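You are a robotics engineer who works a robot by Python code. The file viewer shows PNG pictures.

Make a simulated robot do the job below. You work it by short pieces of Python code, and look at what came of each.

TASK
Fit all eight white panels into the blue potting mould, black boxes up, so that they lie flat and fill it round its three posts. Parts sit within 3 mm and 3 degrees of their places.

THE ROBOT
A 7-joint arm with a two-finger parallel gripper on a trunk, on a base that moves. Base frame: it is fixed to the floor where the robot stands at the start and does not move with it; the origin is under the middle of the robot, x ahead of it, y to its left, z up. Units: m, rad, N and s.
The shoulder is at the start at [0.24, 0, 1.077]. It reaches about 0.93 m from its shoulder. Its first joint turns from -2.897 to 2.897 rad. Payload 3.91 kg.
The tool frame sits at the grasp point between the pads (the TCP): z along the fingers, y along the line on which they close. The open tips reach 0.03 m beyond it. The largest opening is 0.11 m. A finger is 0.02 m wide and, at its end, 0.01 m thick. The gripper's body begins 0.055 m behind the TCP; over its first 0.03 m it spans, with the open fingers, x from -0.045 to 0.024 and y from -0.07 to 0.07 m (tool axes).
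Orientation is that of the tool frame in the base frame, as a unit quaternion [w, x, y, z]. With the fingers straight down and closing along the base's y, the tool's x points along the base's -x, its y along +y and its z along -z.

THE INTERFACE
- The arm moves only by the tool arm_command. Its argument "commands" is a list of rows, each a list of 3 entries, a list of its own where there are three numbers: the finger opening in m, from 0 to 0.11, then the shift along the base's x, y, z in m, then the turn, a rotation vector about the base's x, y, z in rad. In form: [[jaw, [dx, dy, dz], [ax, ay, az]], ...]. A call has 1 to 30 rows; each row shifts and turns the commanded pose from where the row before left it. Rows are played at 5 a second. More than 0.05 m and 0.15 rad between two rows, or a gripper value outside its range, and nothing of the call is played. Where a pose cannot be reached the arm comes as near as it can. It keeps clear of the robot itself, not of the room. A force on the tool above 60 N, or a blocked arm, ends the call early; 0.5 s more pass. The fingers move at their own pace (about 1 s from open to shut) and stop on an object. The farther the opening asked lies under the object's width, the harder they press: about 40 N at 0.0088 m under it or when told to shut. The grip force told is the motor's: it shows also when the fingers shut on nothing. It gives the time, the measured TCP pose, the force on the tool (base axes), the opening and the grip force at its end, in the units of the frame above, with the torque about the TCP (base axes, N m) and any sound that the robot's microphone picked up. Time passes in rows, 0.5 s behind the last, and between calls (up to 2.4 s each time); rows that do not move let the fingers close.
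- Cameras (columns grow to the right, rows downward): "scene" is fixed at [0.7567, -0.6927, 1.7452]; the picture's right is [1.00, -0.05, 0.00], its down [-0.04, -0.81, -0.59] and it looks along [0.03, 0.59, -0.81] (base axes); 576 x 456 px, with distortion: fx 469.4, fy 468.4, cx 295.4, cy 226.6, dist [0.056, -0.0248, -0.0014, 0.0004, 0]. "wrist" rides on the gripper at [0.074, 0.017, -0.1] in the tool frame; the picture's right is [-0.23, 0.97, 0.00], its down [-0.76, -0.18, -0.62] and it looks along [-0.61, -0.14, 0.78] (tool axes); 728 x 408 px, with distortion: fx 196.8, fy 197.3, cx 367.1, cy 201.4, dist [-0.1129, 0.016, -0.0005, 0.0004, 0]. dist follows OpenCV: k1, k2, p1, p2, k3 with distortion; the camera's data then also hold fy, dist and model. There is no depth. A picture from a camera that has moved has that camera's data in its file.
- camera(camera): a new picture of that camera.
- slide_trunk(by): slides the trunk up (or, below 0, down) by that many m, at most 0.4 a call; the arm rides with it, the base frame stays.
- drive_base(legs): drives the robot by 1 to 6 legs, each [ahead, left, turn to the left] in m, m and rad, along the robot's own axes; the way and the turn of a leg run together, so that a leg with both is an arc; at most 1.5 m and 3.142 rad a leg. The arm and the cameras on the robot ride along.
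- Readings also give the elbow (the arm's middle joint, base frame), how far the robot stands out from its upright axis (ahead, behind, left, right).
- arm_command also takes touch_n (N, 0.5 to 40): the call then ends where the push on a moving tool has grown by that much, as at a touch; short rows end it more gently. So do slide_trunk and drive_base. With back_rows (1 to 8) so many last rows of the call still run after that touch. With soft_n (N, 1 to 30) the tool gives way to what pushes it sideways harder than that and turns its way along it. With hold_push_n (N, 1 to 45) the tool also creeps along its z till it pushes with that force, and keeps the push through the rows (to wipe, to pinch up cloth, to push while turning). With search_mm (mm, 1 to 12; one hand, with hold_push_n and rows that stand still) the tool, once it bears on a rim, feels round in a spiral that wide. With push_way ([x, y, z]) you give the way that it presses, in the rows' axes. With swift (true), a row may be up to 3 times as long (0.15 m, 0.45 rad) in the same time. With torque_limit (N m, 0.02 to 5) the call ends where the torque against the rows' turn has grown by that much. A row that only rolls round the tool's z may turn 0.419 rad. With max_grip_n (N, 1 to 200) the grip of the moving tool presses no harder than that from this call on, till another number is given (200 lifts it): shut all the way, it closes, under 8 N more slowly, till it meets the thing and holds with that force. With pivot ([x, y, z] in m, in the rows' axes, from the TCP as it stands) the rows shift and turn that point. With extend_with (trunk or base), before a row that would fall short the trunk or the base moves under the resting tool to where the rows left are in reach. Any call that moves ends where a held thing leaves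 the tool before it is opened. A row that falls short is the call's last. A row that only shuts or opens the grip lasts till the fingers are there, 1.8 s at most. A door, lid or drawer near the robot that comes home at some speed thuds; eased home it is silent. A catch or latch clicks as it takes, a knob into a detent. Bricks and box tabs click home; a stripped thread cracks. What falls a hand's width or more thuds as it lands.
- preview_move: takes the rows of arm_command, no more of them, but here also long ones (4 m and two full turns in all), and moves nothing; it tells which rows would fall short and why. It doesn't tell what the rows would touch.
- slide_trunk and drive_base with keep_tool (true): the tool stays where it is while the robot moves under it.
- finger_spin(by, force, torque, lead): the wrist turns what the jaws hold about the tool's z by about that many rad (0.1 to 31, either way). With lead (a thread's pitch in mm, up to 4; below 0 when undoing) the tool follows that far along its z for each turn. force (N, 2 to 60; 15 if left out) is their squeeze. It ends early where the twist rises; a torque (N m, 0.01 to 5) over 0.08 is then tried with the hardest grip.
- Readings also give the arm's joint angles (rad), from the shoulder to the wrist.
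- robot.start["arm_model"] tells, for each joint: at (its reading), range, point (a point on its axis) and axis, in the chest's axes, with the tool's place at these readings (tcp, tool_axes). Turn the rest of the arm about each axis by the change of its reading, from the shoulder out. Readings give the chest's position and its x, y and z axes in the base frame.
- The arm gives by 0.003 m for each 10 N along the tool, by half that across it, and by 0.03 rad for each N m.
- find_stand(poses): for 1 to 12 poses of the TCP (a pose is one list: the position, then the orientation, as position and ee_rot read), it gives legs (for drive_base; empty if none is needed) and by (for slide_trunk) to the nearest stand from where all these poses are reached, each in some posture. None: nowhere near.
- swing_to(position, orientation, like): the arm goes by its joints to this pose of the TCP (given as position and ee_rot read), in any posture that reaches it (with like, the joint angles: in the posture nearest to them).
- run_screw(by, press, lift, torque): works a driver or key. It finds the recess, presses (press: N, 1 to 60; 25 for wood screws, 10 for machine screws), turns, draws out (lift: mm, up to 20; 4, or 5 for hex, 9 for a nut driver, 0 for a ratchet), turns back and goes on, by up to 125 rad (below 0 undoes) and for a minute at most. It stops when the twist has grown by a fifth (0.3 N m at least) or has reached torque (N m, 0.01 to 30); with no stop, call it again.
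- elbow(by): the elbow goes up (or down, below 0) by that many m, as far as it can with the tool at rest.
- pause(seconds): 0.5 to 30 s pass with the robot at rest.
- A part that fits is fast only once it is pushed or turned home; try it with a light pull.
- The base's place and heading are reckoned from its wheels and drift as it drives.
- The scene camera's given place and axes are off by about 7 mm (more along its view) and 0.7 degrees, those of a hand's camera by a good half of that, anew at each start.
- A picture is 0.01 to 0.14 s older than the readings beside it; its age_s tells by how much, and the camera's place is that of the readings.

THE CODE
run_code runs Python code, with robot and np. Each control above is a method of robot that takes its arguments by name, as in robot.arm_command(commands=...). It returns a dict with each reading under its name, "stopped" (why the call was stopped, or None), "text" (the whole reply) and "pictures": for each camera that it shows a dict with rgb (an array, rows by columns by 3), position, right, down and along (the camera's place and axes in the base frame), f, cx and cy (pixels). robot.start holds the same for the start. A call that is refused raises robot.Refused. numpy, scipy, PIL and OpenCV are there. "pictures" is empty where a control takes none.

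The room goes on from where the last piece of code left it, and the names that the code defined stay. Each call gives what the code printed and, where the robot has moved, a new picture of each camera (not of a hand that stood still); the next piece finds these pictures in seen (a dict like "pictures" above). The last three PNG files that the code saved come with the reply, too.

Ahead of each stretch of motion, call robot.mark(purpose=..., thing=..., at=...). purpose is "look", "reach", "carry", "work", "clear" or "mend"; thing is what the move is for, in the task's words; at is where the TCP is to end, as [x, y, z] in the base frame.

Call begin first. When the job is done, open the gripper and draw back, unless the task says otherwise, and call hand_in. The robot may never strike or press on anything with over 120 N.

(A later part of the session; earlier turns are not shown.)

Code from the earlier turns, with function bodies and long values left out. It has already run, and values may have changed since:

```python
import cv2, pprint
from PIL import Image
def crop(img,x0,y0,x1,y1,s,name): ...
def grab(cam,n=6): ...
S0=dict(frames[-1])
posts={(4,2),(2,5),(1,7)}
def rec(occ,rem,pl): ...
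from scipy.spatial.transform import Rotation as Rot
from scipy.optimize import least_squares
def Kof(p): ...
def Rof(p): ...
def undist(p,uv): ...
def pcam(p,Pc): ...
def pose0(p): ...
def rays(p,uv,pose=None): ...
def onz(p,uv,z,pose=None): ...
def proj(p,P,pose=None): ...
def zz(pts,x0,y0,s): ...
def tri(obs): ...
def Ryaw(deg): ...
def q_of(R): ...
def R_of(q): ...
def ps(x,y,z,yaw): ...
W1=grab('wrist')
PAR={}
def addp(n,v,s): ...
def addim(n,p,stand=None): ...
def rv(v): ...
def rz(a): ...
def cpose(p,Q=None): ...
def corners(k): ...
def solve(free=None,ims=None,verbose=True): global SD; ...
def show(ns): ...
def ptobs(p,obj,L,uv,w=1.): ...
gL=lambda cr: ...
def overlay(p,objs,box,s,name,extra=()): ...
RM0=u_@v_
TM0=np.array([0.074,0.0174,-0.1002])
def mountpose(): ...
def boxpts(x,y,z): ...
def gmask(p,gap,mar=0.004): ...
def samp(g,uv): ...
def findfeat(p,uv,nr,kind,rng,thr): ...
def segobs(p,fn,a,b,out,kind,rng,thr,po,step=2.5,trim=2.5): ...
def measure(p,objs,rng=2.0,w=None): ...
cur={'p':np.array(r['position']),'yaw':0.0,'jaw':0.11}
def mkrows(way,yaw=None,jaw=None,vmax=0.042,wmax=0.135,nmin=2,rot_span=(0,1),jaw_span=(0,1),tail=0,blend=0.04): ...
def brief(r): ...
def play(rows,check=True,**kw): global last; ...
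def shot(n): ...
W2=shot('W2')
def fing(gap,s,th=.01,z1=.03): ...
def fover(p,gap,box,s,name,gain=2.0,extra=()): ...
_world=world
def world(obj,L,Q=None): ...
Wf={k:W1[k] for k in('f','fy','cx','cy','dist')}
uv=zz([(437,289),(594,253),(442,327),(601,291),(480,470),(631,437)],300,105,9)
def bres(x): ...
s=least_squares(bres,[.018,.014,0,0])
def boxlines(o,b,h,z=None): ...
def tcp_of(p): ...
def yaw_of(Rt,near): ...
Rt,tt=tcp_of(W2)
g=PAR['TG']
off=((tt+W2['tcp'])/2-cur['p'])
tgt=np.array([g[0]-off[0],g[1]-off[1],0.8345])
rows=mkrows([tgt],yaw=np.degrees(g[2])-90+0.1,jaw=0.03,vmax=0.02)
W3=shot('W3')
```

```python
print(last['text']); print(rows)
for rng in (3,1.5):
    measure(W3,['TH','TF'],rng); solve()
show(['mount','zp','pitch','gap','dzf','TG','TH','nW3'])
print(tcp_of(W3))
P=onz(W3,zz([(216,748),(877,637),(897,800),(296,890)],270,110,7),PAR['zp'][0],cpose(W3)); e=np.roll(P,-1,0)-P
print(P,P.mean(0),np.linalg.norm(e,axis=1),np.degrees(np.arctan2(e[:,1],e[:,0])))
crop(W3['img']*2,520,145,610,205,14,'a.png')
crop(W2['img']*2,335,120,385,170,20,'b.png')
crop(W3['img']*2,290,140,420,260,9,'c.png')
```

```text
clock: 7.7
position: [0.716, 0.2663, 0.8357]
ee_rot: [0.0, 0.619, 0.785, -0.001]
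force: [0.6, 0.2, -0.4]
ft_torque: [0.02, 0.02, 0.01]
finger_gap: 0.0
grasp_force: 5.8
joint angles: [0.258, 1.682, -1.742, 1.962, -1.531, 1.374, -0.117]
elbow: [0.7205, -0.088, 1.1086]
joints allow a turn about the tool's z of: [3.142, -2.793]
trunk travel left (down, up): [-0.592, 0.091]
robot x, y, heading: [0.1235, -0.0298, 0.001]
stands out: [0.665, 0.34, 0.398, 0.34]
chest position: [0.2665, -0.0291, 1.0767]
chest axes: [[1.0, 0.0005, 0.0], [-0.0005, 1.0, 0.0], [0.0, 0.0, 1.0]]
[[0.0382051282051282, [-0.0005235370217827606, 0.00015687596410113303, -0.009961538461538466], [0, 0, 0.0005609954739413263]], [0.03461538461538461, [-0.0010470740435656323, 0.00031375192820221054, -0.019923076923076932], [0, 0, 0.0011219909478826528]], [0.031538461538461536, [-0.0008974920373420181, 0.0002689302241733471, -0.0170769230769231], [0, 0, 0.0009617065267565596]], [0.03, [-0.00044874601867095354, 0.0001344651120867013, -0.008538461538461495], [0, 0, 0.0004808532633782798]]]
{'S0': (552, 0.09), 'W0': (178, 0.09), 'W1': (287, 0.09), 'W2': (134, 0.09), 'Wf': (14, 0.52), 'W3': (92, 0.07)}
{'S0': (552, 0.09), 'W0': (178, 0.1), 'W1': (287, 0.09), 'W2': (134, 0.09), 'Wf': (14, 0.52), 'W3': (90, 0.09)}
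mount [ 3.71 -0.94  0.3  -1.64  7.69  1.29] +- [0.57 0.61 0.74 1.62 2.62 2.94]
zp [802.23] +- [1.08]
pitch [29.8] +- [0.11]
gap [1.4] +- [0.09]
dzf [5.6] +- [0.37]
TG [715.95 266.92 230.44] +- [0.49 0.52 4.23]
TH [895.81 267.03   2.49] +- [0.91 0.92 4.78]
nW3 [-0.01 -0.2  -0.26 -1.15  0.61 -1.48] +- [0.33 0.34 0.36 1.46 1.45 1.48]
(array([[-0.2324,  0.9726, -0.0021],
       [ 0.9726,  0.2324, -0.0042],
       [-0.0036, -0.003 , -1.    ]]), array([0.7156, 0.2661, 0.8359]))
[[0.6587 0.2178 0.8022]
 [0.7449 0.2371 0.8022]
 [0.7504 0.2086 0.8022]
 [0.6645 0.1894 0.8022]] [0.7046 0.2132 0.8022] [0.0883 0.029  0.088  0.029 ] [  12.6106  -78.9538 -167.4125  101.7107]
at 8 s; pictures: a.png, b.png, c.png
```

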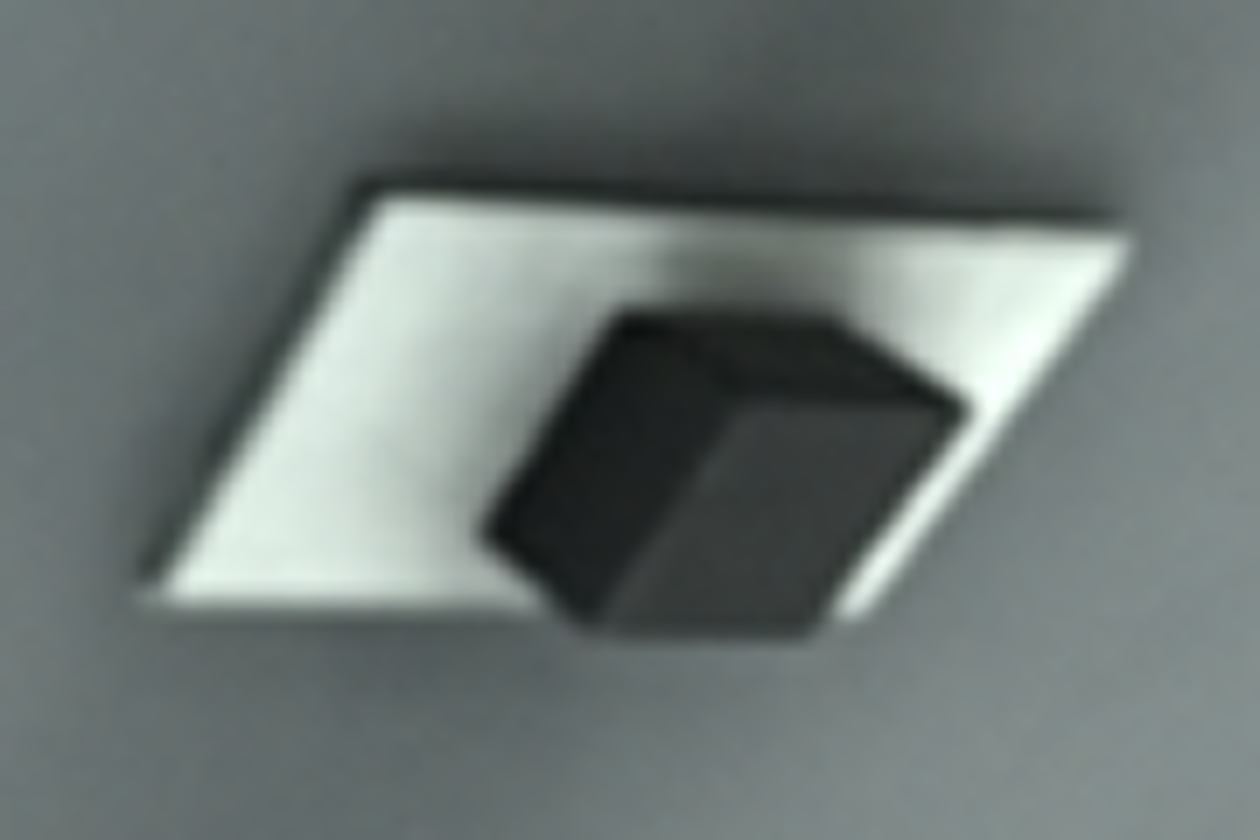

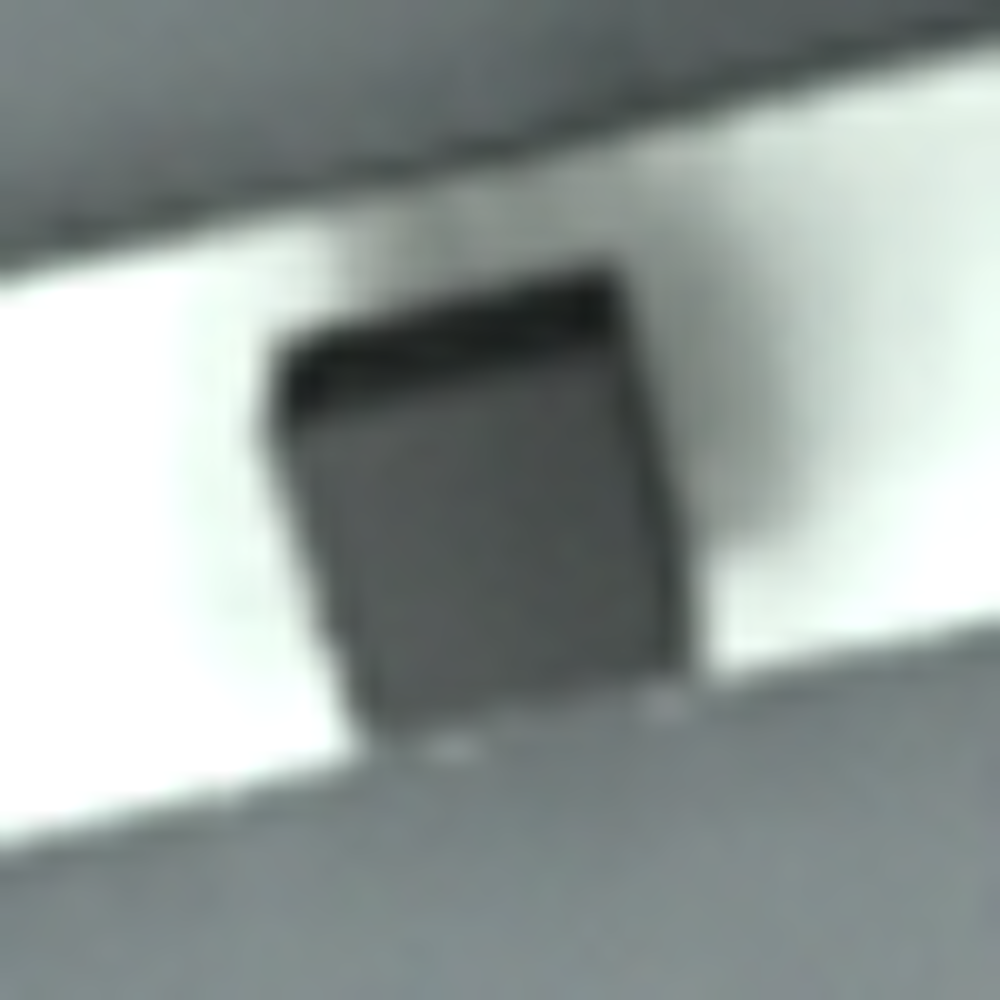

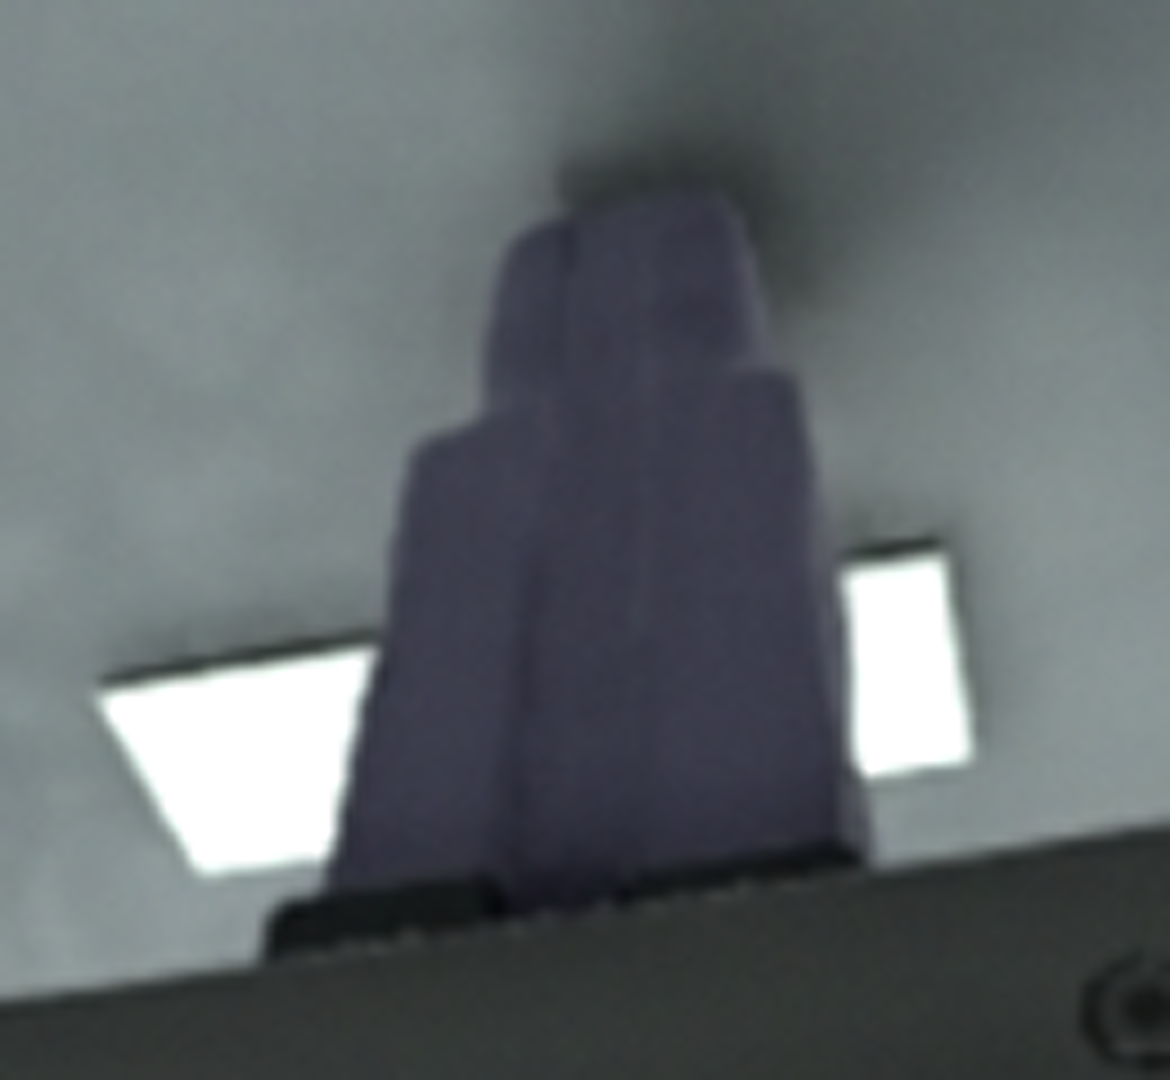

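```python
zp=PAR['zp'][0]
def loc(o,P): t=PAR[o]; return (P-[t[0],t[1],zp])@rz(t[2])*1000
print(loc('TH',onz(W3,zz([(620,310),(830,310),(476,535)],520,145,14),zp,cpose(W3))))
for h in (.010,.012,.014): print(loc('TH',onz(W3,zz([(738,400),(972,410),(590,637),(812,640)],520,145,14),zp+h,cpose(W3))))
print(loc('TG',onz(W2,zz([(272,345),(620,260)],335,120,20),zp,cpose(W2))))
print(loc('TG',onz(W2,zz([(262,435),(635,350),(372,760),(712,675)],335,120,20),zp+.012,cpose(W2))))
print('thickness',onz(W3,zz([(250,672)],290,140,9),zp,cpose(W3)),[onz(W3,zz([(250,655)],290,140,9),zp-t,cpose(W3)) for t in (.002,.003,.004)])
```

```text
[[-7.2935  7.5952  0.    ]
 [ 8.7962  8.2823  0.    ]
 [-7.5479 -8.9029  0.    ]]
[[-7.4995  7.3168 10.    ]
 [10.5346  7.2563 10.    ]
 [-6.6551 -9.719  10.    ]
 [11.1546 -9.6849 10.    ]]
[[-10.2516   8.4444  12.    ]
 [  7.4885   8.3848  12.    ]
 [ -9.4209  -8.3138  12.    ]
 [  8.0984  -8.2802  12.    ]]
[[-13.0036   9.5719  14.    ]
 [  4.4425   9.5133  14.    ]
 [-12.1868  -6.9085  14.    ]
 [  5.0423  -6.8756  14.    ]]
[[-8.9446  8.2174  0.    ]
 [ 8.5286  8.3678  0.    ]]
[[-8.5009  8.2737 12.    ]
 [ 9.1995  8.1953 12.    ]
 [-7.9626 -8.8333 12.    ]
 [ 9.097  -8.31   12.    ]]
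thickness [[0.6752 0.2207 0.8022]] [array([[0.6749, 0.2213, 0.8002]]), array([[0.6745, 0.2204, 0.7992]]), array([[0.6742, 0.2195, 0.7982]])]
at 8 s; pictures: none, as the robot has not moved
```

```python
addp('TG2',[0.7046,0.2132,np.radians(12.6)],[.02,.02,.2])
for rng in (2,1.5): measure(W3,['TG2'],rng); solve(verbose=False)
show(['TG2'])
g=PAR['TG2']; off=np.array([0.0003,0.0005,0.0012])
tgt=np.array([g[0],g[1],0.8345])-off
robot.mark(purpose='mend',thing='white panel 1x3',at=[float(v) for v in tgt])
a=cur['p'].copy()
play(mkrows([a+[0,0,0.02],tgt+[0,0,0.02],tgt],yaw=np.degrees(g[2])-90,jaw=0.034,vmax=0.018,jaw_span=(0,0.15)))
W4=shot('W4')
overlay(W4,['TG2'],(270,110,460,240),7,'a.png')
```

```text
TG2 [704.21 214.02 237.53] +- [ 0.73  1.85 42.93]
t 9.5 pos [0.7043, 0.2136, 0.8345] cmd [0.7039 0.2135 0.8333] yaw -76.39 roterr [-0.0016  0.0012 -0.0022] F [0.0, -0.5, 0.5] T [0.0, 0.02, 0.03] gap 0.0339 0.0 stop None
   q [0.405, 1.696, -1.751, 2.103, -1.55, 1.354, -0.122] elbow [0.7087, -0.1375, 1.1172] chest [0.2665, -0.0291, 1.0767] []
at 10 s; pictures: scene, wrist, a.png
```

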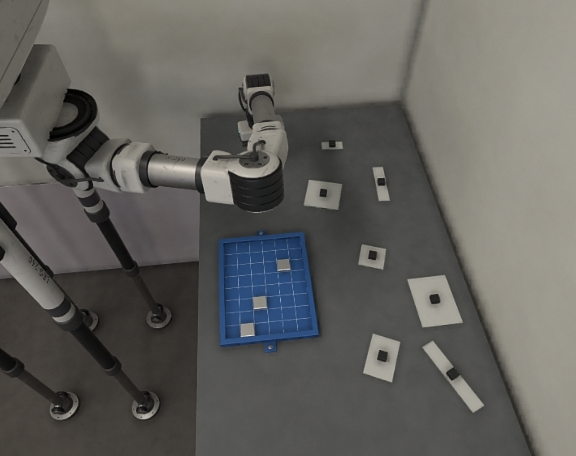

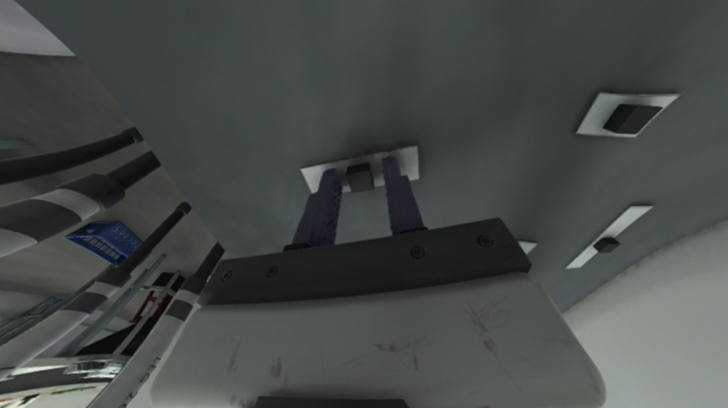

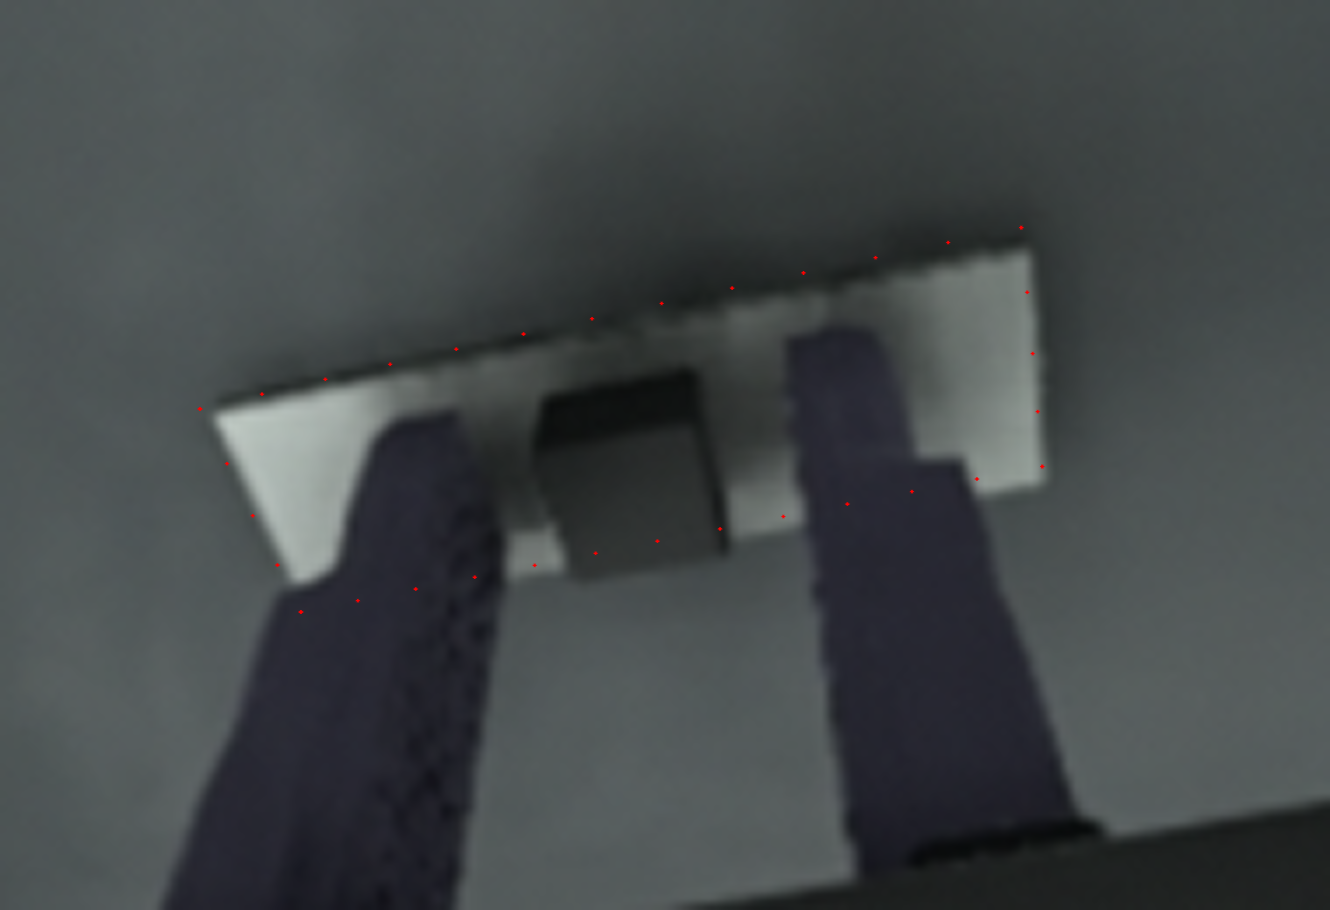

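```python
W4['mask']=gmask(W4,0.034,0.002)
for rng in (4,2,1.5): measure(W4,['TG2','TH','TF'],rng); solve(verbose=rng<2)
show(['mount','zp','pitch','gap','dzf','TG2','TH','nW4'])
Z=[0,0,0]
robot.mark(purpose='mend',thing='white panel 1x3',at=[float(v) for v in cur['p']])
play([[j,Z,Z] for j in (0.027,0.021,0.017,0.0125)],check=False)
W5=shot('W5')
overlay(W5,['TG2'],(270,110,460,240),7,'a.png')
```

```text
{'S0': (552, 0.09), 'W0': (178, 0.09), 'W1': (287, 0.09), 'W2': (134, 0.09), 'Wf': (14, 0.5), 'W3': (98, 0.07), 'W4': (172, 0.1)}
mount [ 3.53 -1.    0.09 -1.38  8.27 -0.85] +- [0.54 0.58 0.72 1.4  2.39 2.78]
zp [801.55] +- [0.93]
pitch [29.89] +- [0.09]
gap [1.38] +- [0.08]
dzf [5.64] +- [0.36]
TG2 [704.46 212.55 220.14] +- [0.46 0.55 4.01]
TH [896.43 267.25   7.38] +- [0.81 0.87 4.19]
nW4 [-0.31  0.46  0.27  0.16  1.68 -0.25] +- [0.3  0.3  0.28 1.32 1.08 1.23]
t 11.5 pos [0.7044, 0.2136, 0.8344] cmd [0.7039 0.2135 0.8333] yaw -76.39 roterr [-0.0044  0.0009 -0.0022] F [0.1, 0.0, 0.9] T [0.03, -0.01, 0.01] gap 0.0171 14.9 stop None
   q [0.405, 1.696, -1.751, 2.101, -1.55, 1.356, -0.122] elbow [0.7089, -0.14, 1.1165] chest [0.2665, -0.0291, 1.0767] ['mean force: [0.05, -0.03, -0.1]']
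at 12 s; pictures: scene, wrist, a.png
```

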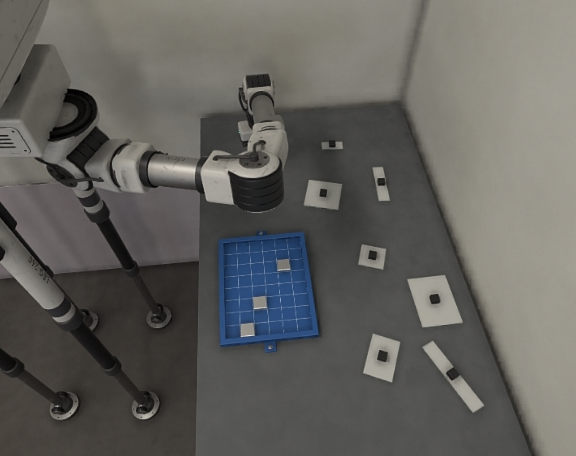

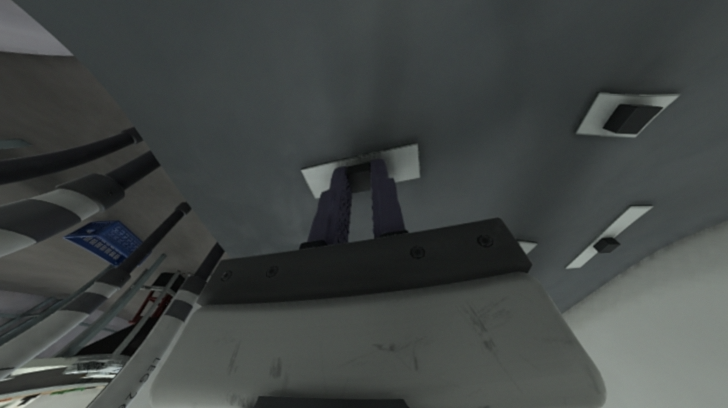

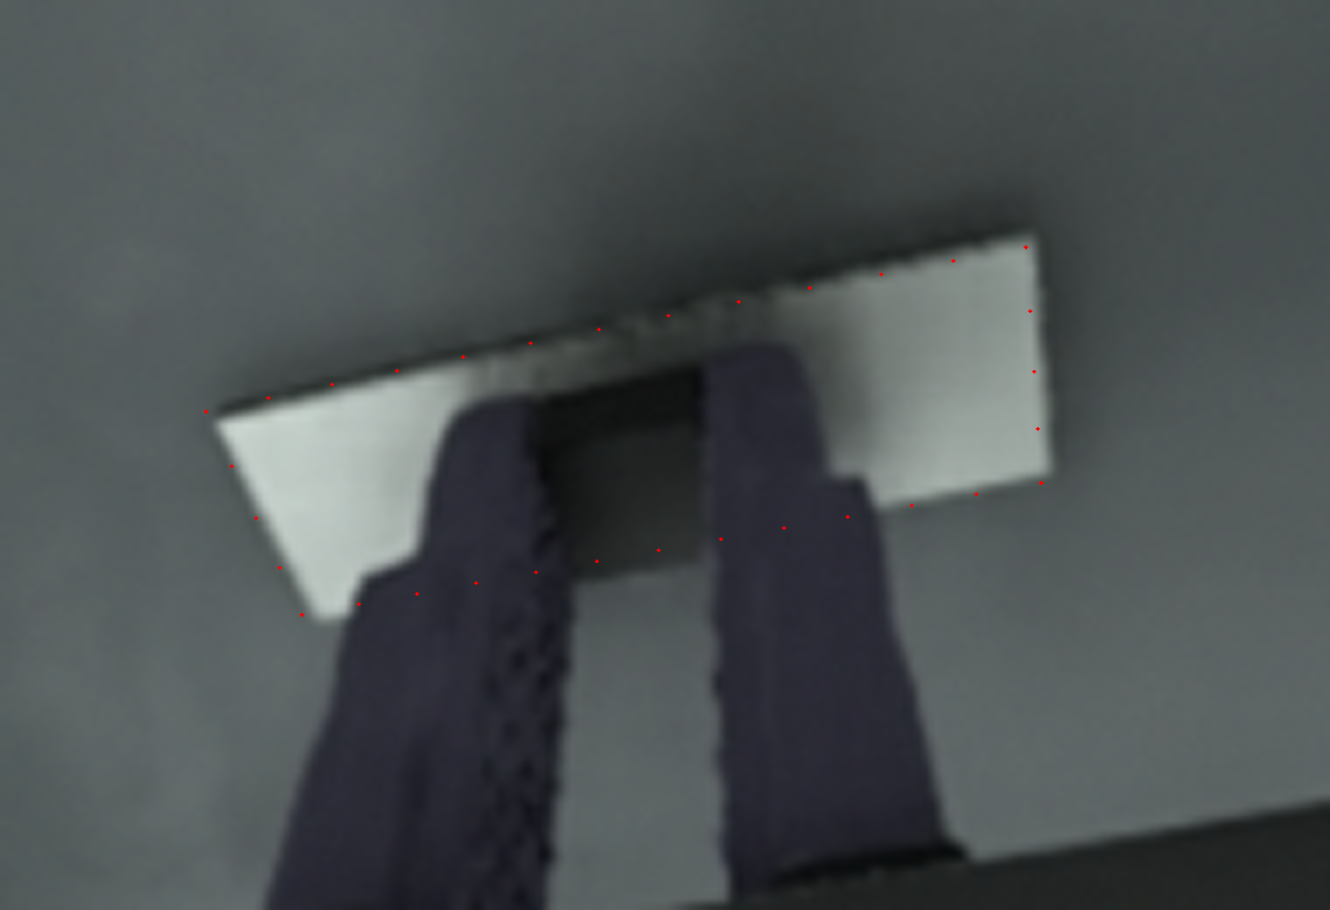

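```python
def fitheld(p,k,name,init,others=()):
    addp(name,init,[.02,.02,.2]); p['mask']=gmask(p,0.017,0.002)
    for rng in (4,2,1.5): measure(p,[name]+list(others),rng); solve(free=[name,'n'+p['name']],ims=[p['name']],verbose=rng<2)
    R,t=cpose(p); g=PAR[name]
    global held; held={'k':k,'R':R.T@rz(g[2]),'t':R.T@(np.array([g[0],g[1],PAR['zp'][0]])-t)}
    Rm,tm=mountpose(); print('in tool',(Rm@held['t']+tm)*1000,np.degrees(Rot.from_matrix(Rm@held['R']).as_euler('zyx')))
fitheld(W5,'G','TG3',PAR['TG2'],['TH','TF'])
CELL={'A':(-1,2.5),'E':(2,3),'G':(2.5,.5),'D':(-2.5,-1.5),'F':(-1.5,-1),'C':(.5,0),'B':(1.5,-2.5),'H':(-.5,-3)}
def goal(k): return world('mould',[CELL[k]+(0,0)])[0]
g=goal('G'); print(g)
robot.mark(purpose='carry',thing='white panel 1x3',at=[float(g[0]),float(g[1]),0.843])
a=cur['p'].copy()
play(mkrows([[a[0],a[1],0.895],[g[0],g[1],0.895],[g[0],g[1],0.86]],yaw=np.degrees(PAR['mould'][2])-0.5,rot_span=(.1,.9)))
W6=shot('W6')
overlay(W6,['mould'],(0,0,728,300),2,'a.png')
```

```text
{'W5': (175, 0.1)}
in tool [-0.447  -0.0677 31.6526] [-89.3744  -0.1651 179.9268]
[ 0.7838 -0.1541  0.8072]
t 15.1 pos [0.7838, -0.1541, 0.8582] cmd [ 0.7838 -0.1541  0.86  ] yaw 3.66 roterr [0.004  0.0001 0.0042] F [-0.1, -0.1, -0.3] T [0.0, 0.04, -0.04] gap 0.0171 15.1 stop None
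   q [1.311, 1.627, -1.634, 2.044, -1.546, 1.487, -2.478] elbow [0.4943, -0.3668, 1.0933] chest [0.2664, -0.0298, 1.0761] []
at 15 s; pictures: scene, wrist, a.png
```

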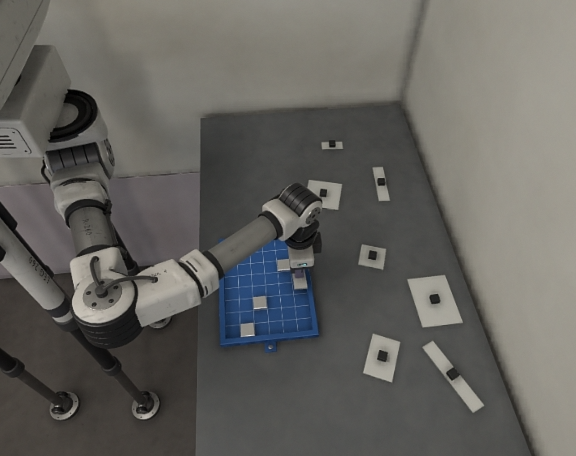

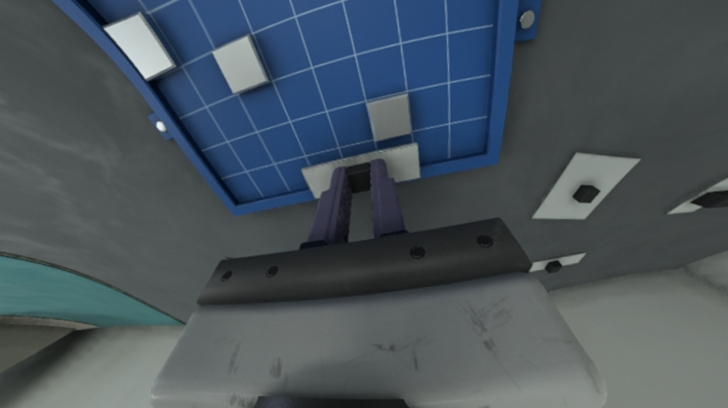

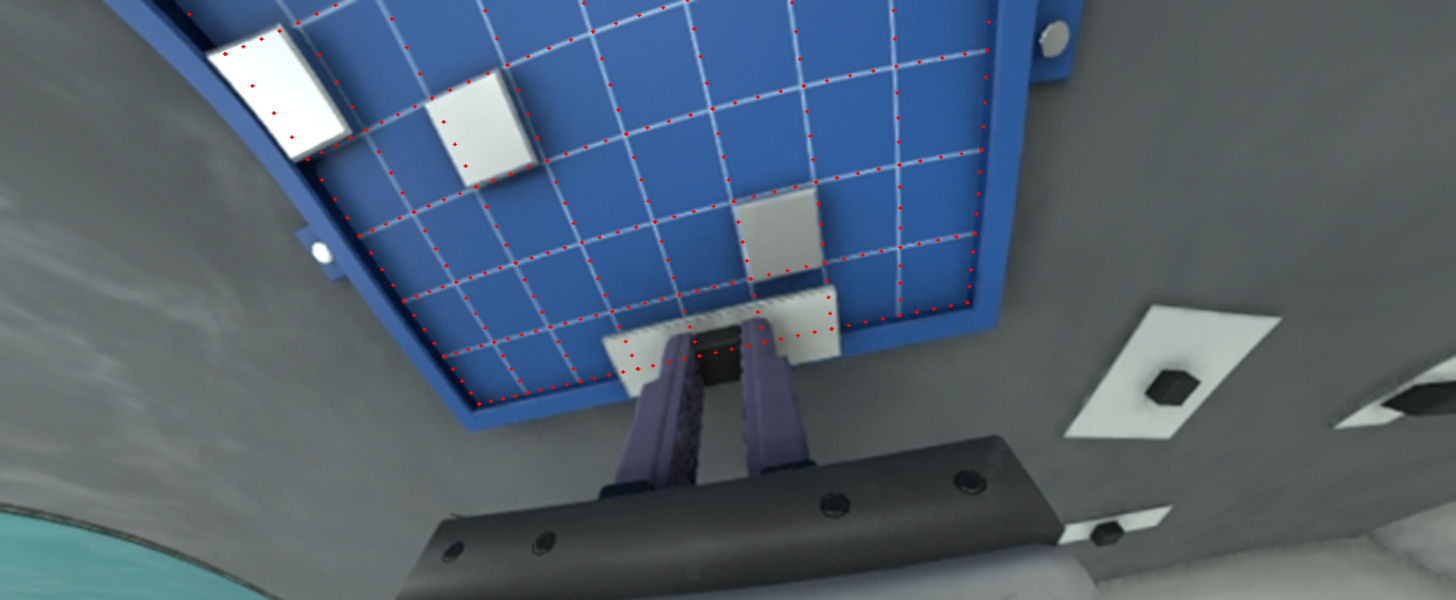

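```python
def heldcorners(dz=0,mar=0):
    C=corners(held['k']); xy=C[:,:2]*PAR['pitch'][0]-C[:,2:]*(PAR['gap'][0]/2-mar)
    return np.c_[xy,np.full(4,dz)]@held['R'].T+held['t']
def dense(P,n=12): return np.concatenate([np.linspace(P[i],P[(i+1)%len(P)],n) for i in range(len(P))])
def fillmask(M,uv): cv2.fillPoly(M,[np.round(uv).astype(np.int32)],1)
def hovermask(p):
    M=gmask(p,0.017,0.003)
    for dz in (0,-.003): fillmask(M,pcam(p,dense(heldcorners(dz,0.003))))
    postmask(p,M); p['mask']=M
def postmask(p,M):
    for c,r_ in posts:
        P=world('mould',[(c-3,4-r_,0,0),(c-2,4-r_,0,0),(c-2,3-r_,0,0),(c-3,3-r_,0,0)]);P=P.mean(0)+(P-P.mean(0))*1.15
        for dz in (0.003,0.007): fillmask(M,proj(p,dense(P+[0,0,dz]),cpose(p)))
hovermask(W6)
for rng in (2.5,1.5): measure(W6,['mould','TB','TF','TH'],rng); solve(verbose=rng<2)
show(['mount','zp','pitch','gap','dzf','mould','nW6'])
R,t=cpose(W6)
ex=[dense(heldcorners(dz))@R.T+t for dz in (0,)]
overlay(W6,['mould'],(290,80,440,210),8,'a.png',ex)
crop(W6['img']*1.3,400,60,530,180,9,'b.png')
crop(W6['img']*1.3,95,0,300,225,5,'c.png')
```

```text
{'S0': (552, 0.09), 'W0': (178, 0.08), 'W1': (287, 0.09), 'W2': (134, 0.1), 'Wf': (14, 0.5), 'W3': (98, 0.06), 'W4': (172, 0.09), 'W5': (175, 0.09), 'W6': (664, 0.1)}
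mount [ 3.63 -1.16 -0.01 -2.16  7.91 -1.54] +- [0.39 0.54 0.68 1.08 1.25 1.51]
zp [801.47] +- [0.79]
pitch [29.92] +- [0.05]
gap [1.4] +- [0.07]
dzf [5.53] +- [0.25]
mould [ 710.77 -175.14   73.57] +- [0.57 0.54 1.81]
nW6 [-0.03  0.04 -0.18  0.03 -1.41 -0.74] +- [0.39 0.38 0.25 1.03 1.21 1.11]
at 15 s; pictures: a.png, b.png, c.png
```

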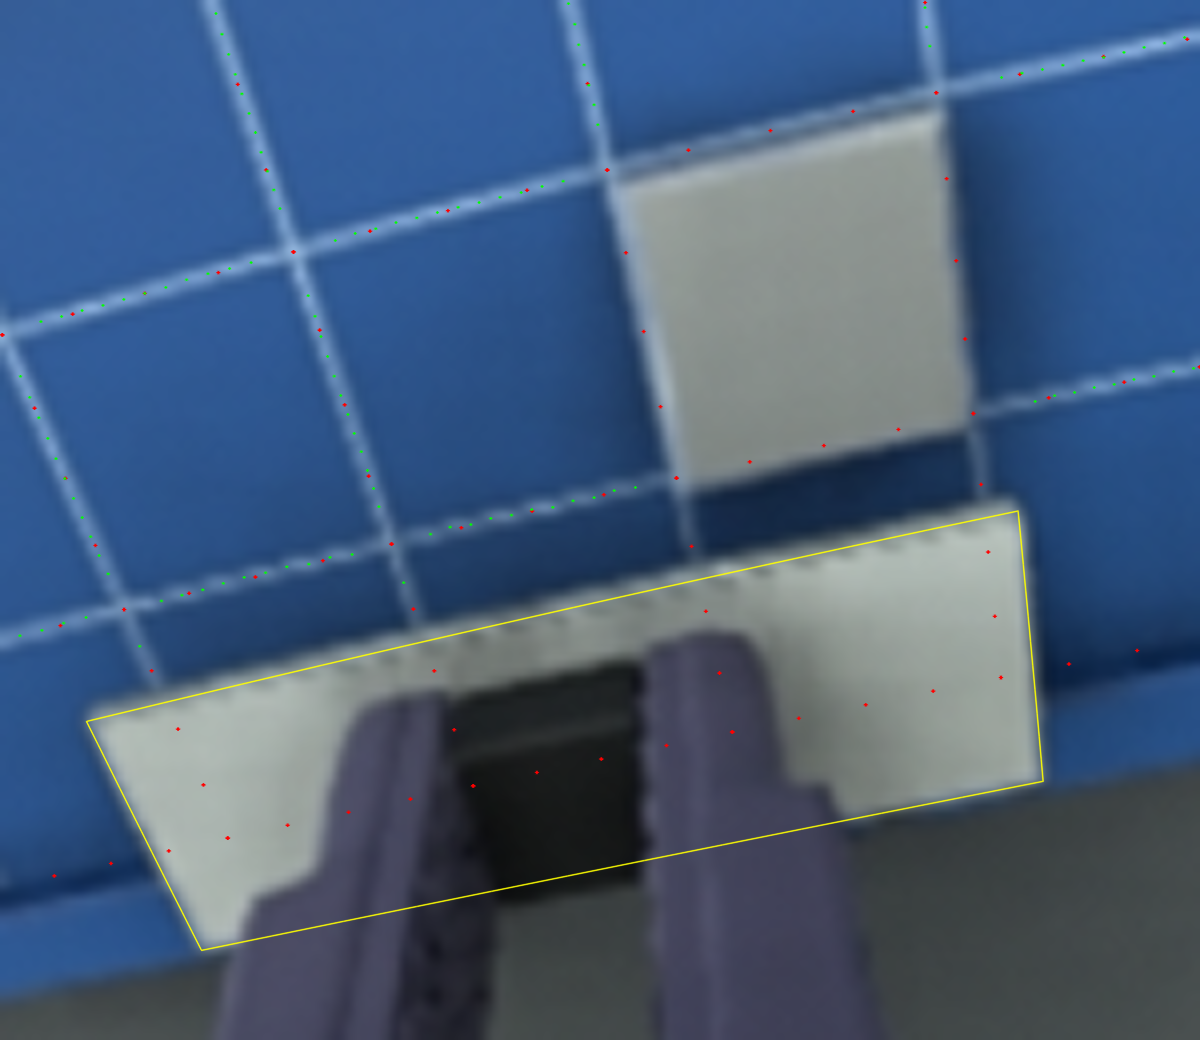

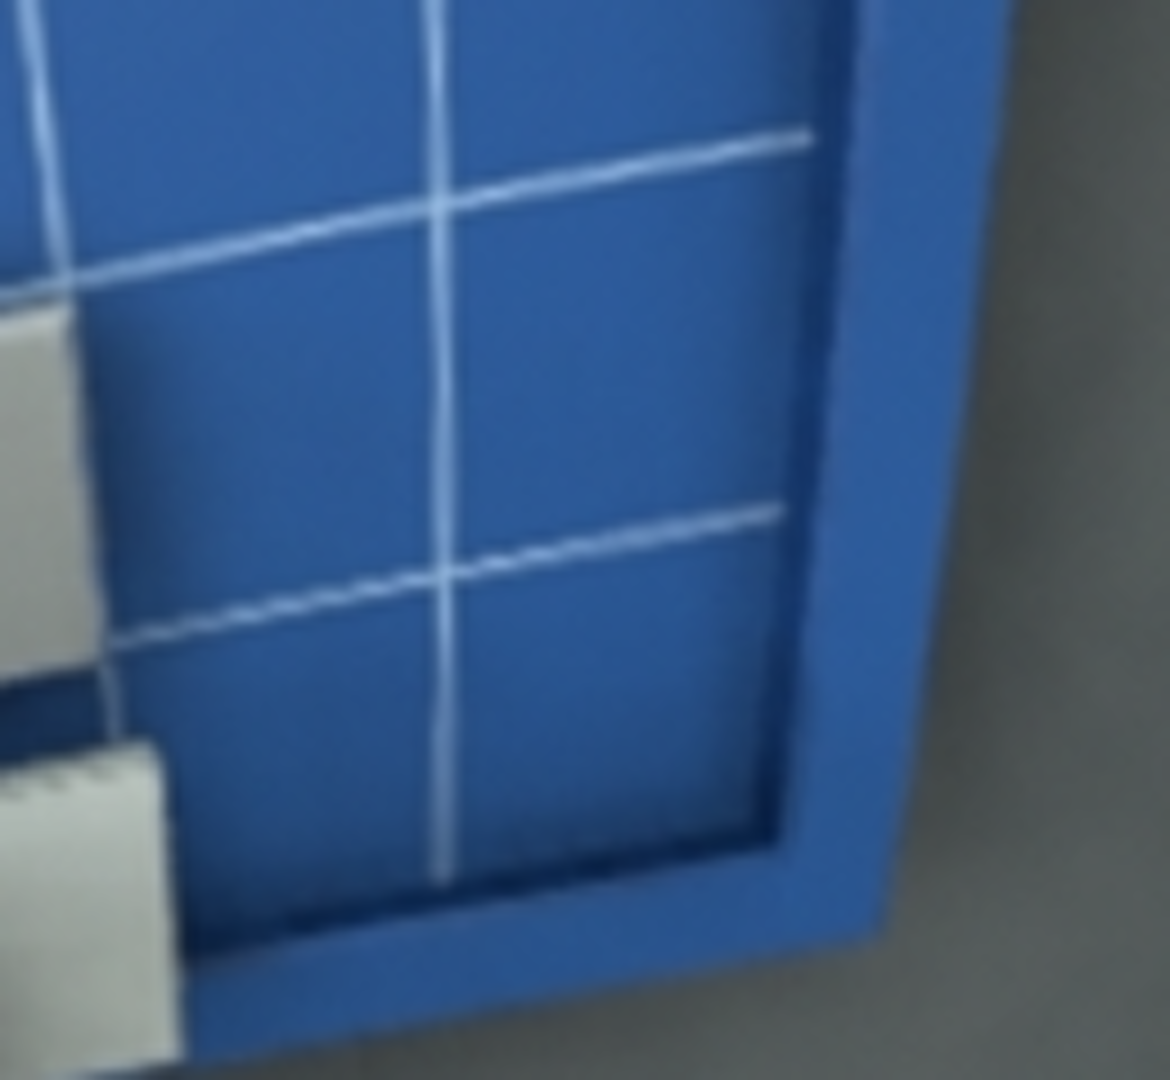

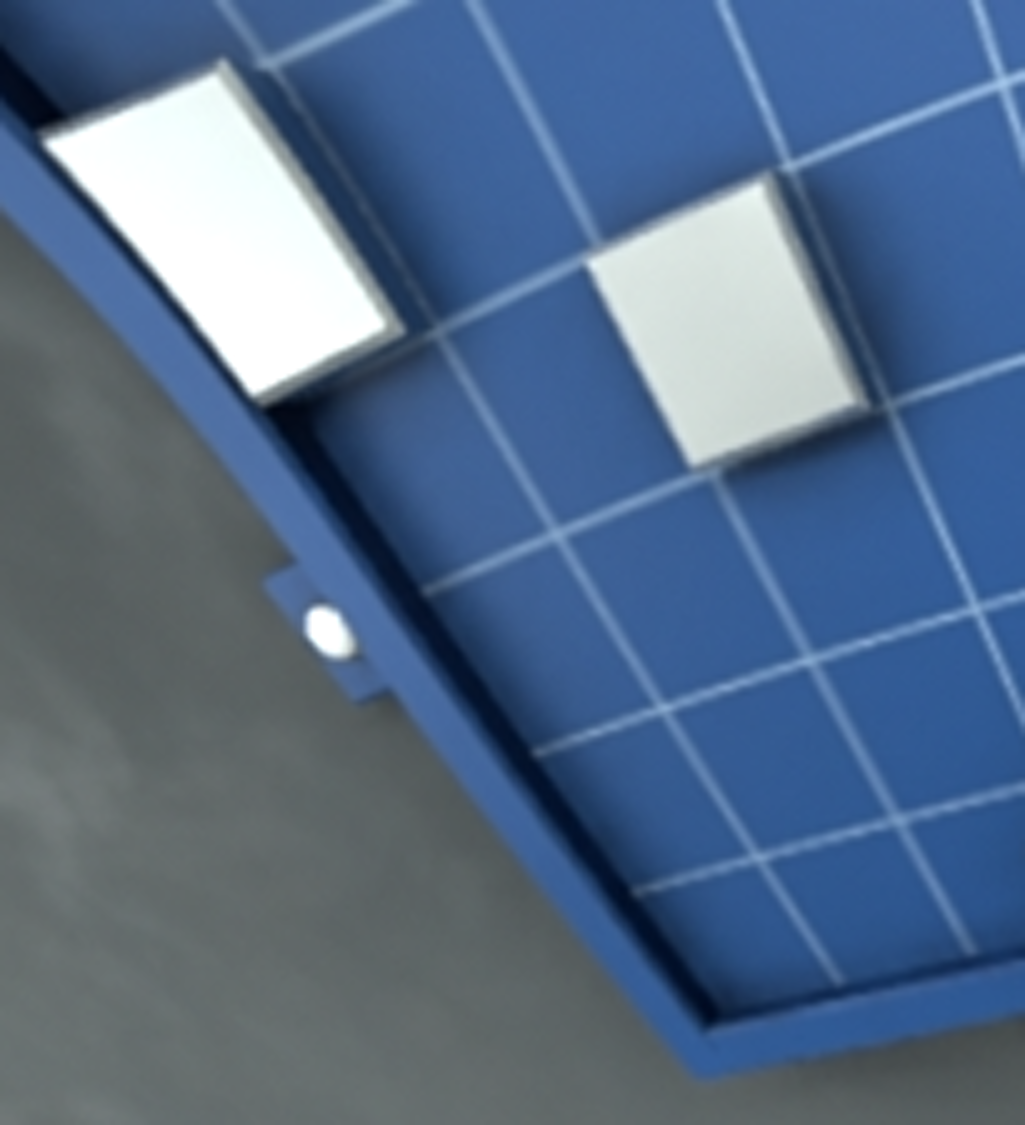

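```python
def m2w(P):
    m=PAR['mould']; return np.atleast_2d(P)@rz(m[2]).T+[m[0],m[1],PAR['zp'][0]+PAR['dzf'][0]]
def w2m(P):
    m=PAR['mould']; return (np.atleast_2d(P)-[m[0],m[1],PAR['zp'][0]+PAR['dzf'][0]])@rz(m[2])
zf=PAR['zp'][0]+PAR['dzf'][0]
def mz(p,uv,h): return np.round(w2m(onz(p,uv,PAR['zp'][0]+PAR['dzf'][0]+h,cpose(p)))*1000,2)
print('line ends',mz(W6,np.r_[zz([(815,135),(783,510),(441,886)],400,60,9),zz([(424,593),(534,753),(632,894),(840,985),(973,953)],95,0,5)],0))
for h in (.004,.005,.006,.007,.008):
    print(h,'inner',mz(W6,np.r_[zz([(855,100),(780,848),(300,945)],400,60,9),zz([(703,1031),(1000,960),(385,587)],95,0,5)],h)[:,:2].tolist())
    print('  outer',mz(W6,np.r_[zz([(886,932)],400,60,9),zz([(698,1081)],95,0,5)],h)[:,:2].tolist(), 'scene',mz(S0,zz([(793,95),(910,915),(110,157),(123,998)],205,220,8),h)[:,:2].tolist())
    print('  post',mz(W6,zz([(42,131),(226,58),(406,332),(262,408),(772,171),(873,407)],95,0,5),h)[:,:2].tolist(),mz(W6,zz([(941,108),(970,428),(690,490)],290,80,8),h)[:,:2].tolist())
def heldpose(p):
    R,t=cpose(p); c=R@held['t']+t; Rw=R@held['R']; return c,Rw
c,Rw=heldpose(W6); print(w2m(c)*1000,np.degrees(Rot.from_matrix(rz(PAR['mould'][2]).T@Rw).as_euler('zyx')))
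print(w2m(heldcorners()@R.T+t)*1000)
```

```text
line ends [[  29.82  120.09    0.  ]
 [  59.72  119.95    0.  ]
 [  90.24   89.62    0.  ]
 [   0.2  -119.24    0.  ]
 [  29.84 -119.29    0.  ]
 [  60.06 -120.02    0.  ]
 [  89.89  -90.3     0.  ]
 [  89.38  -59.8     0.  ]]
0.004 inner [[27.06, 120.93], [90.75, 121.06], [91.28, 74.73], [90.99, -123.1], [89.81, -52.95], [-2.79, -121.35]]
  outer [[102.4, 133.37], [102.95, -133.55]] scene [[102.93, 132.86], [101.74, -130.64], [-101.57, 131.59], [-101.33, -131.22]]
  post [[-59.8, -119.72], [-59.64, -90.81], [-30.39, -91.08], [-30.03, -120.79], [-29.32, -30.46], [-0.31, -30.35]] [[30.55, 59.5], [59.72, 58.79], [59.84, 31.17]]
0.005 inner [[26.88, 120.37], [90.15, 120.5], [90.68, 74.47], [90.39, -122.03], [89.21, -52.35], [-2.77, -120.29]]
  outer [[101.72, 132.72], [102.27, -132.41]] scene [[102.83, 132.15], [101.64, -131.06], [-101.45, 130.89], [-101.21, -131.64]]
  post [[-59.39, -118.67], [-59.23, -89.95], [-30.18, -90.23], [-29.82, -119.74], [-29.11, -30.01], [-0.3, -29.9]] [[30.35, 59.35], [59.33, 58.64], [59.45, 31.2]]
0.006 inner [[26.71, 119.8], [89.55, 119.93], [90.08, 74.21], [89.79, -120.95], [88.62, -51.75], [-2.74, -119.23]]
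  outer [[101.04, 132.07], [101.58, -131.27]] scene [[102.72, 131.45], [101.53, -131.48], [-101.33, 130.18], [-101.1, -132.06]]
  post [[-58.98, -117.62], [-58.82, -89.1], [-29.96, -89.37], [-29.61, -118.68], [-28.91, -29.56], [-0.29, -29.45]] [[30.15, 59.19], [58.94, 58.49], [59.06, 31.24]]
0.007 inner [[26.54, 119.23], [88.95, 119.36], [89.47, 73.95], [89.18, -119.88], [88.02, -51.15], [-2.71, -118.17]]
  outer [[100.36, 131.42], [100.9, -130.13]] scene [[102.62, 130.74], [101.43, -131.9], [-101.22, 129.48], [-100.98, -132.48]]
  post [[-58.57, -116.57], [-58.41, -88.24], [-29.75, -88.51], [-29.4, -117.62], [-28.7, -29.11], [-0.28, -29.0]] [[29.96, 59.04], [58.54, 58.34], [58.66, 31.27]]
0.008 inner [[26.36, 118.66], [88.35, 118.79], [88.87, 73.7], [88.58, -118.81], [87.43, -50.55], [-2.68, -117.11]]
  outer [[99.68, 130.76], [100.22, -128.99]] scene [[102.51, 130.03], [101.33, -132.32], [-101.1, 128.77], [-100.86, -132.9]]
  post [[-58.16, -115.52], [-58.01, -87.39], [-29.54, -87.66], [-29.19, -116.57], [-28.5, -28.66], [-0.27, -28.55]] [[29.76, 58.88], [58.15, 58.19], [58.27, 31.31]]
[[75.5188 15.3577 21.6131]] [90.3264  0.159   0.2491]
[[ 61.5105 -28.9012  21.4595]
 [ 61.0072  59.4539  21.8451]
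 [ 89.527   59.6167  21.7666]
 [ 90.0303 -28.7384  21.3811]]
at 15 s; pictures: none, as the robot has not moved
```

```python
def err(p,bias=(0,0)):
    c,Rw=heldpose(p); k=held['k']; g=goal(k)+rz(PAR['mould'][2])@np.r_[bias,0]/1000
    a=np.degrees(Rot.from_matrix(rz(PAR['mould'][2]).T@Rw).as_euler('zyx')); da=(a[0]+45)%90-45
    d=(c-g)@rz(PAR['mould'][2])*1000
    print(k,'off (mould axes) mm',np.round(d,2),'yaw',round(da,2),'tilt',np.round(a[1:],2)); return g-c,-da
d,da=err(W6)
play(mkrows([cur['p']+[d[0],d[1],-0.0115]],yaw=cur['yaw']+da,vmax=0.006),touch_n=4)
W7=shot('W7');hovermask(W7)
for rng in (2.5,1.5): measure(W7,['mould','TB','TF'],rng); solve(free=['nW7'],ims=['W7'],verbose=rng<2)
show(['nW7']);d,da=err(W7)
```

```text
G off (mould axes) mm [ 0.72  0.4  21.61] yaw 0.33 tilt [0.16 0.25]
t 16.1 pos [0.7838, -0.1542, 0.8488] cmd [ 0.7831 -0.1545  0.8485] yaw 3.33 roterr [ 0.0041 -0.0019  0.0019] F [-0.1, -0.1, -0.2] T [-0.01, 0.02, 0.02] gap 0.0171 15.1 stop None
   q [1.311, 1.614, -1.656, 2.046, -1.567, 1.473, -2.468] elbow [0.4929, -0.3686, 1.0863] chest [0.2663, -0.0298, 1.0761] []
{'W7': (694, 0.1)}
nW7 [-0.07  0.67  0.58  0.73 -1.08 -0.7 ] +- [0.11 0.1  0.08 0.49 0.69 0.27]
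G off (mould axes) mm [-0.2   0.57 10.71] yaw -0.19 tilt [0.1  0.31]
at 16 s; pictures: scene, wrist
```

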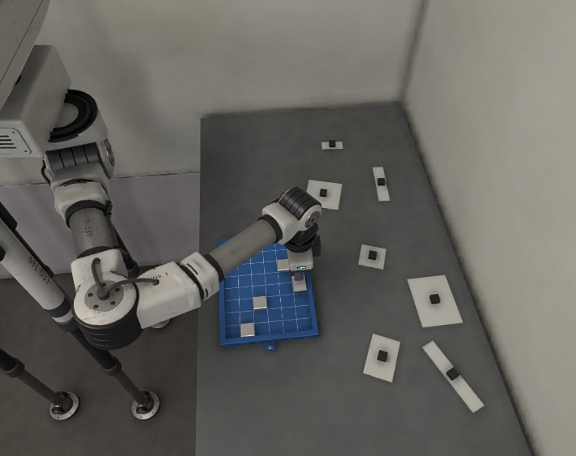

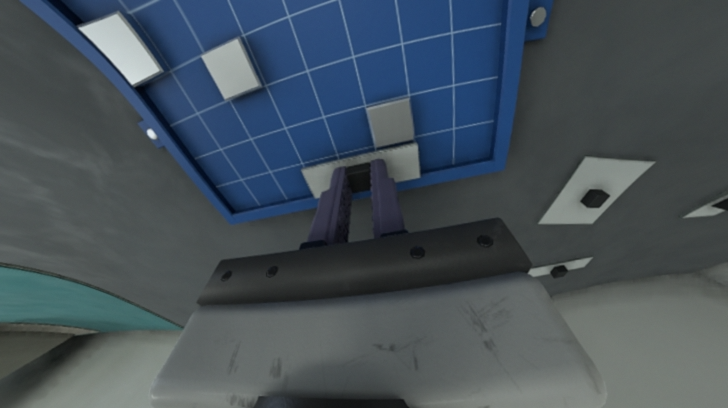

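```python
def locate(n,others=(),bias=(0,0)):
    p=shot(n);hovermask(p)
    for rng in (2.5,1.5): measure(p,['mould']+list(others),rng); solve(free=['n'+n],ims=[n],verbose=rng<2)
    show(['n'+n]); return p,err(p,bias)
d,da=err(W7,(0.2,0))
play(mkrows([cur['p']+[d[0],d[1],-0.0088]],yaw=cur['yaw']+da,vmax=0.003,tail=2),touch_n=3)
W8,(d,da)=locate('W8',['TB','TF'])
R,t=cpose(W8)
overlay(W8,['mould'],(290,80,440,210),8,'a.png',[dense(heldcorners())@R.T+t])
```

```text
G off (mould axes) mm [-0.4   0.57 10.71] yaw -0.19 tilt [0.1  0.31]
t 17.8 pos [0.784, -0.1545, 0.8416] cmd [ 0.784  -0.1545  0.8416] yaw 3.52 roterr [ 0.0041 -0.0019 -0.0014] F [-0.8, -0.4, 0.9] T [-0.01, -0.02, 0.03] gap 0.0171 15.2 stop stopped in row 6: the force on the tool changed by as much as was asked; the commanded pose now lies on the row's line, as far along as the tool got
   q [1.309, 1.607, -1.67, 2.04, -1.58, 1.464, -2.471] elbow [0.4967, -0.369, 1.085] chest [0.2663, -0.0298, 1.0761] []
{'W8': (632, 0.1)}
nW8 [ 0.26 -0.22 -0.37  1.31 -0.3  -1.11] +- [0.12 0.11 0.07 0.61 0.79 0.34]
G off (mould axes) mm [ 0.21 -0.28  3.28] yaw -0.18 tilt [0.17 0.3 ]
at 18 s; pictures: scene, wrist, a.png
```

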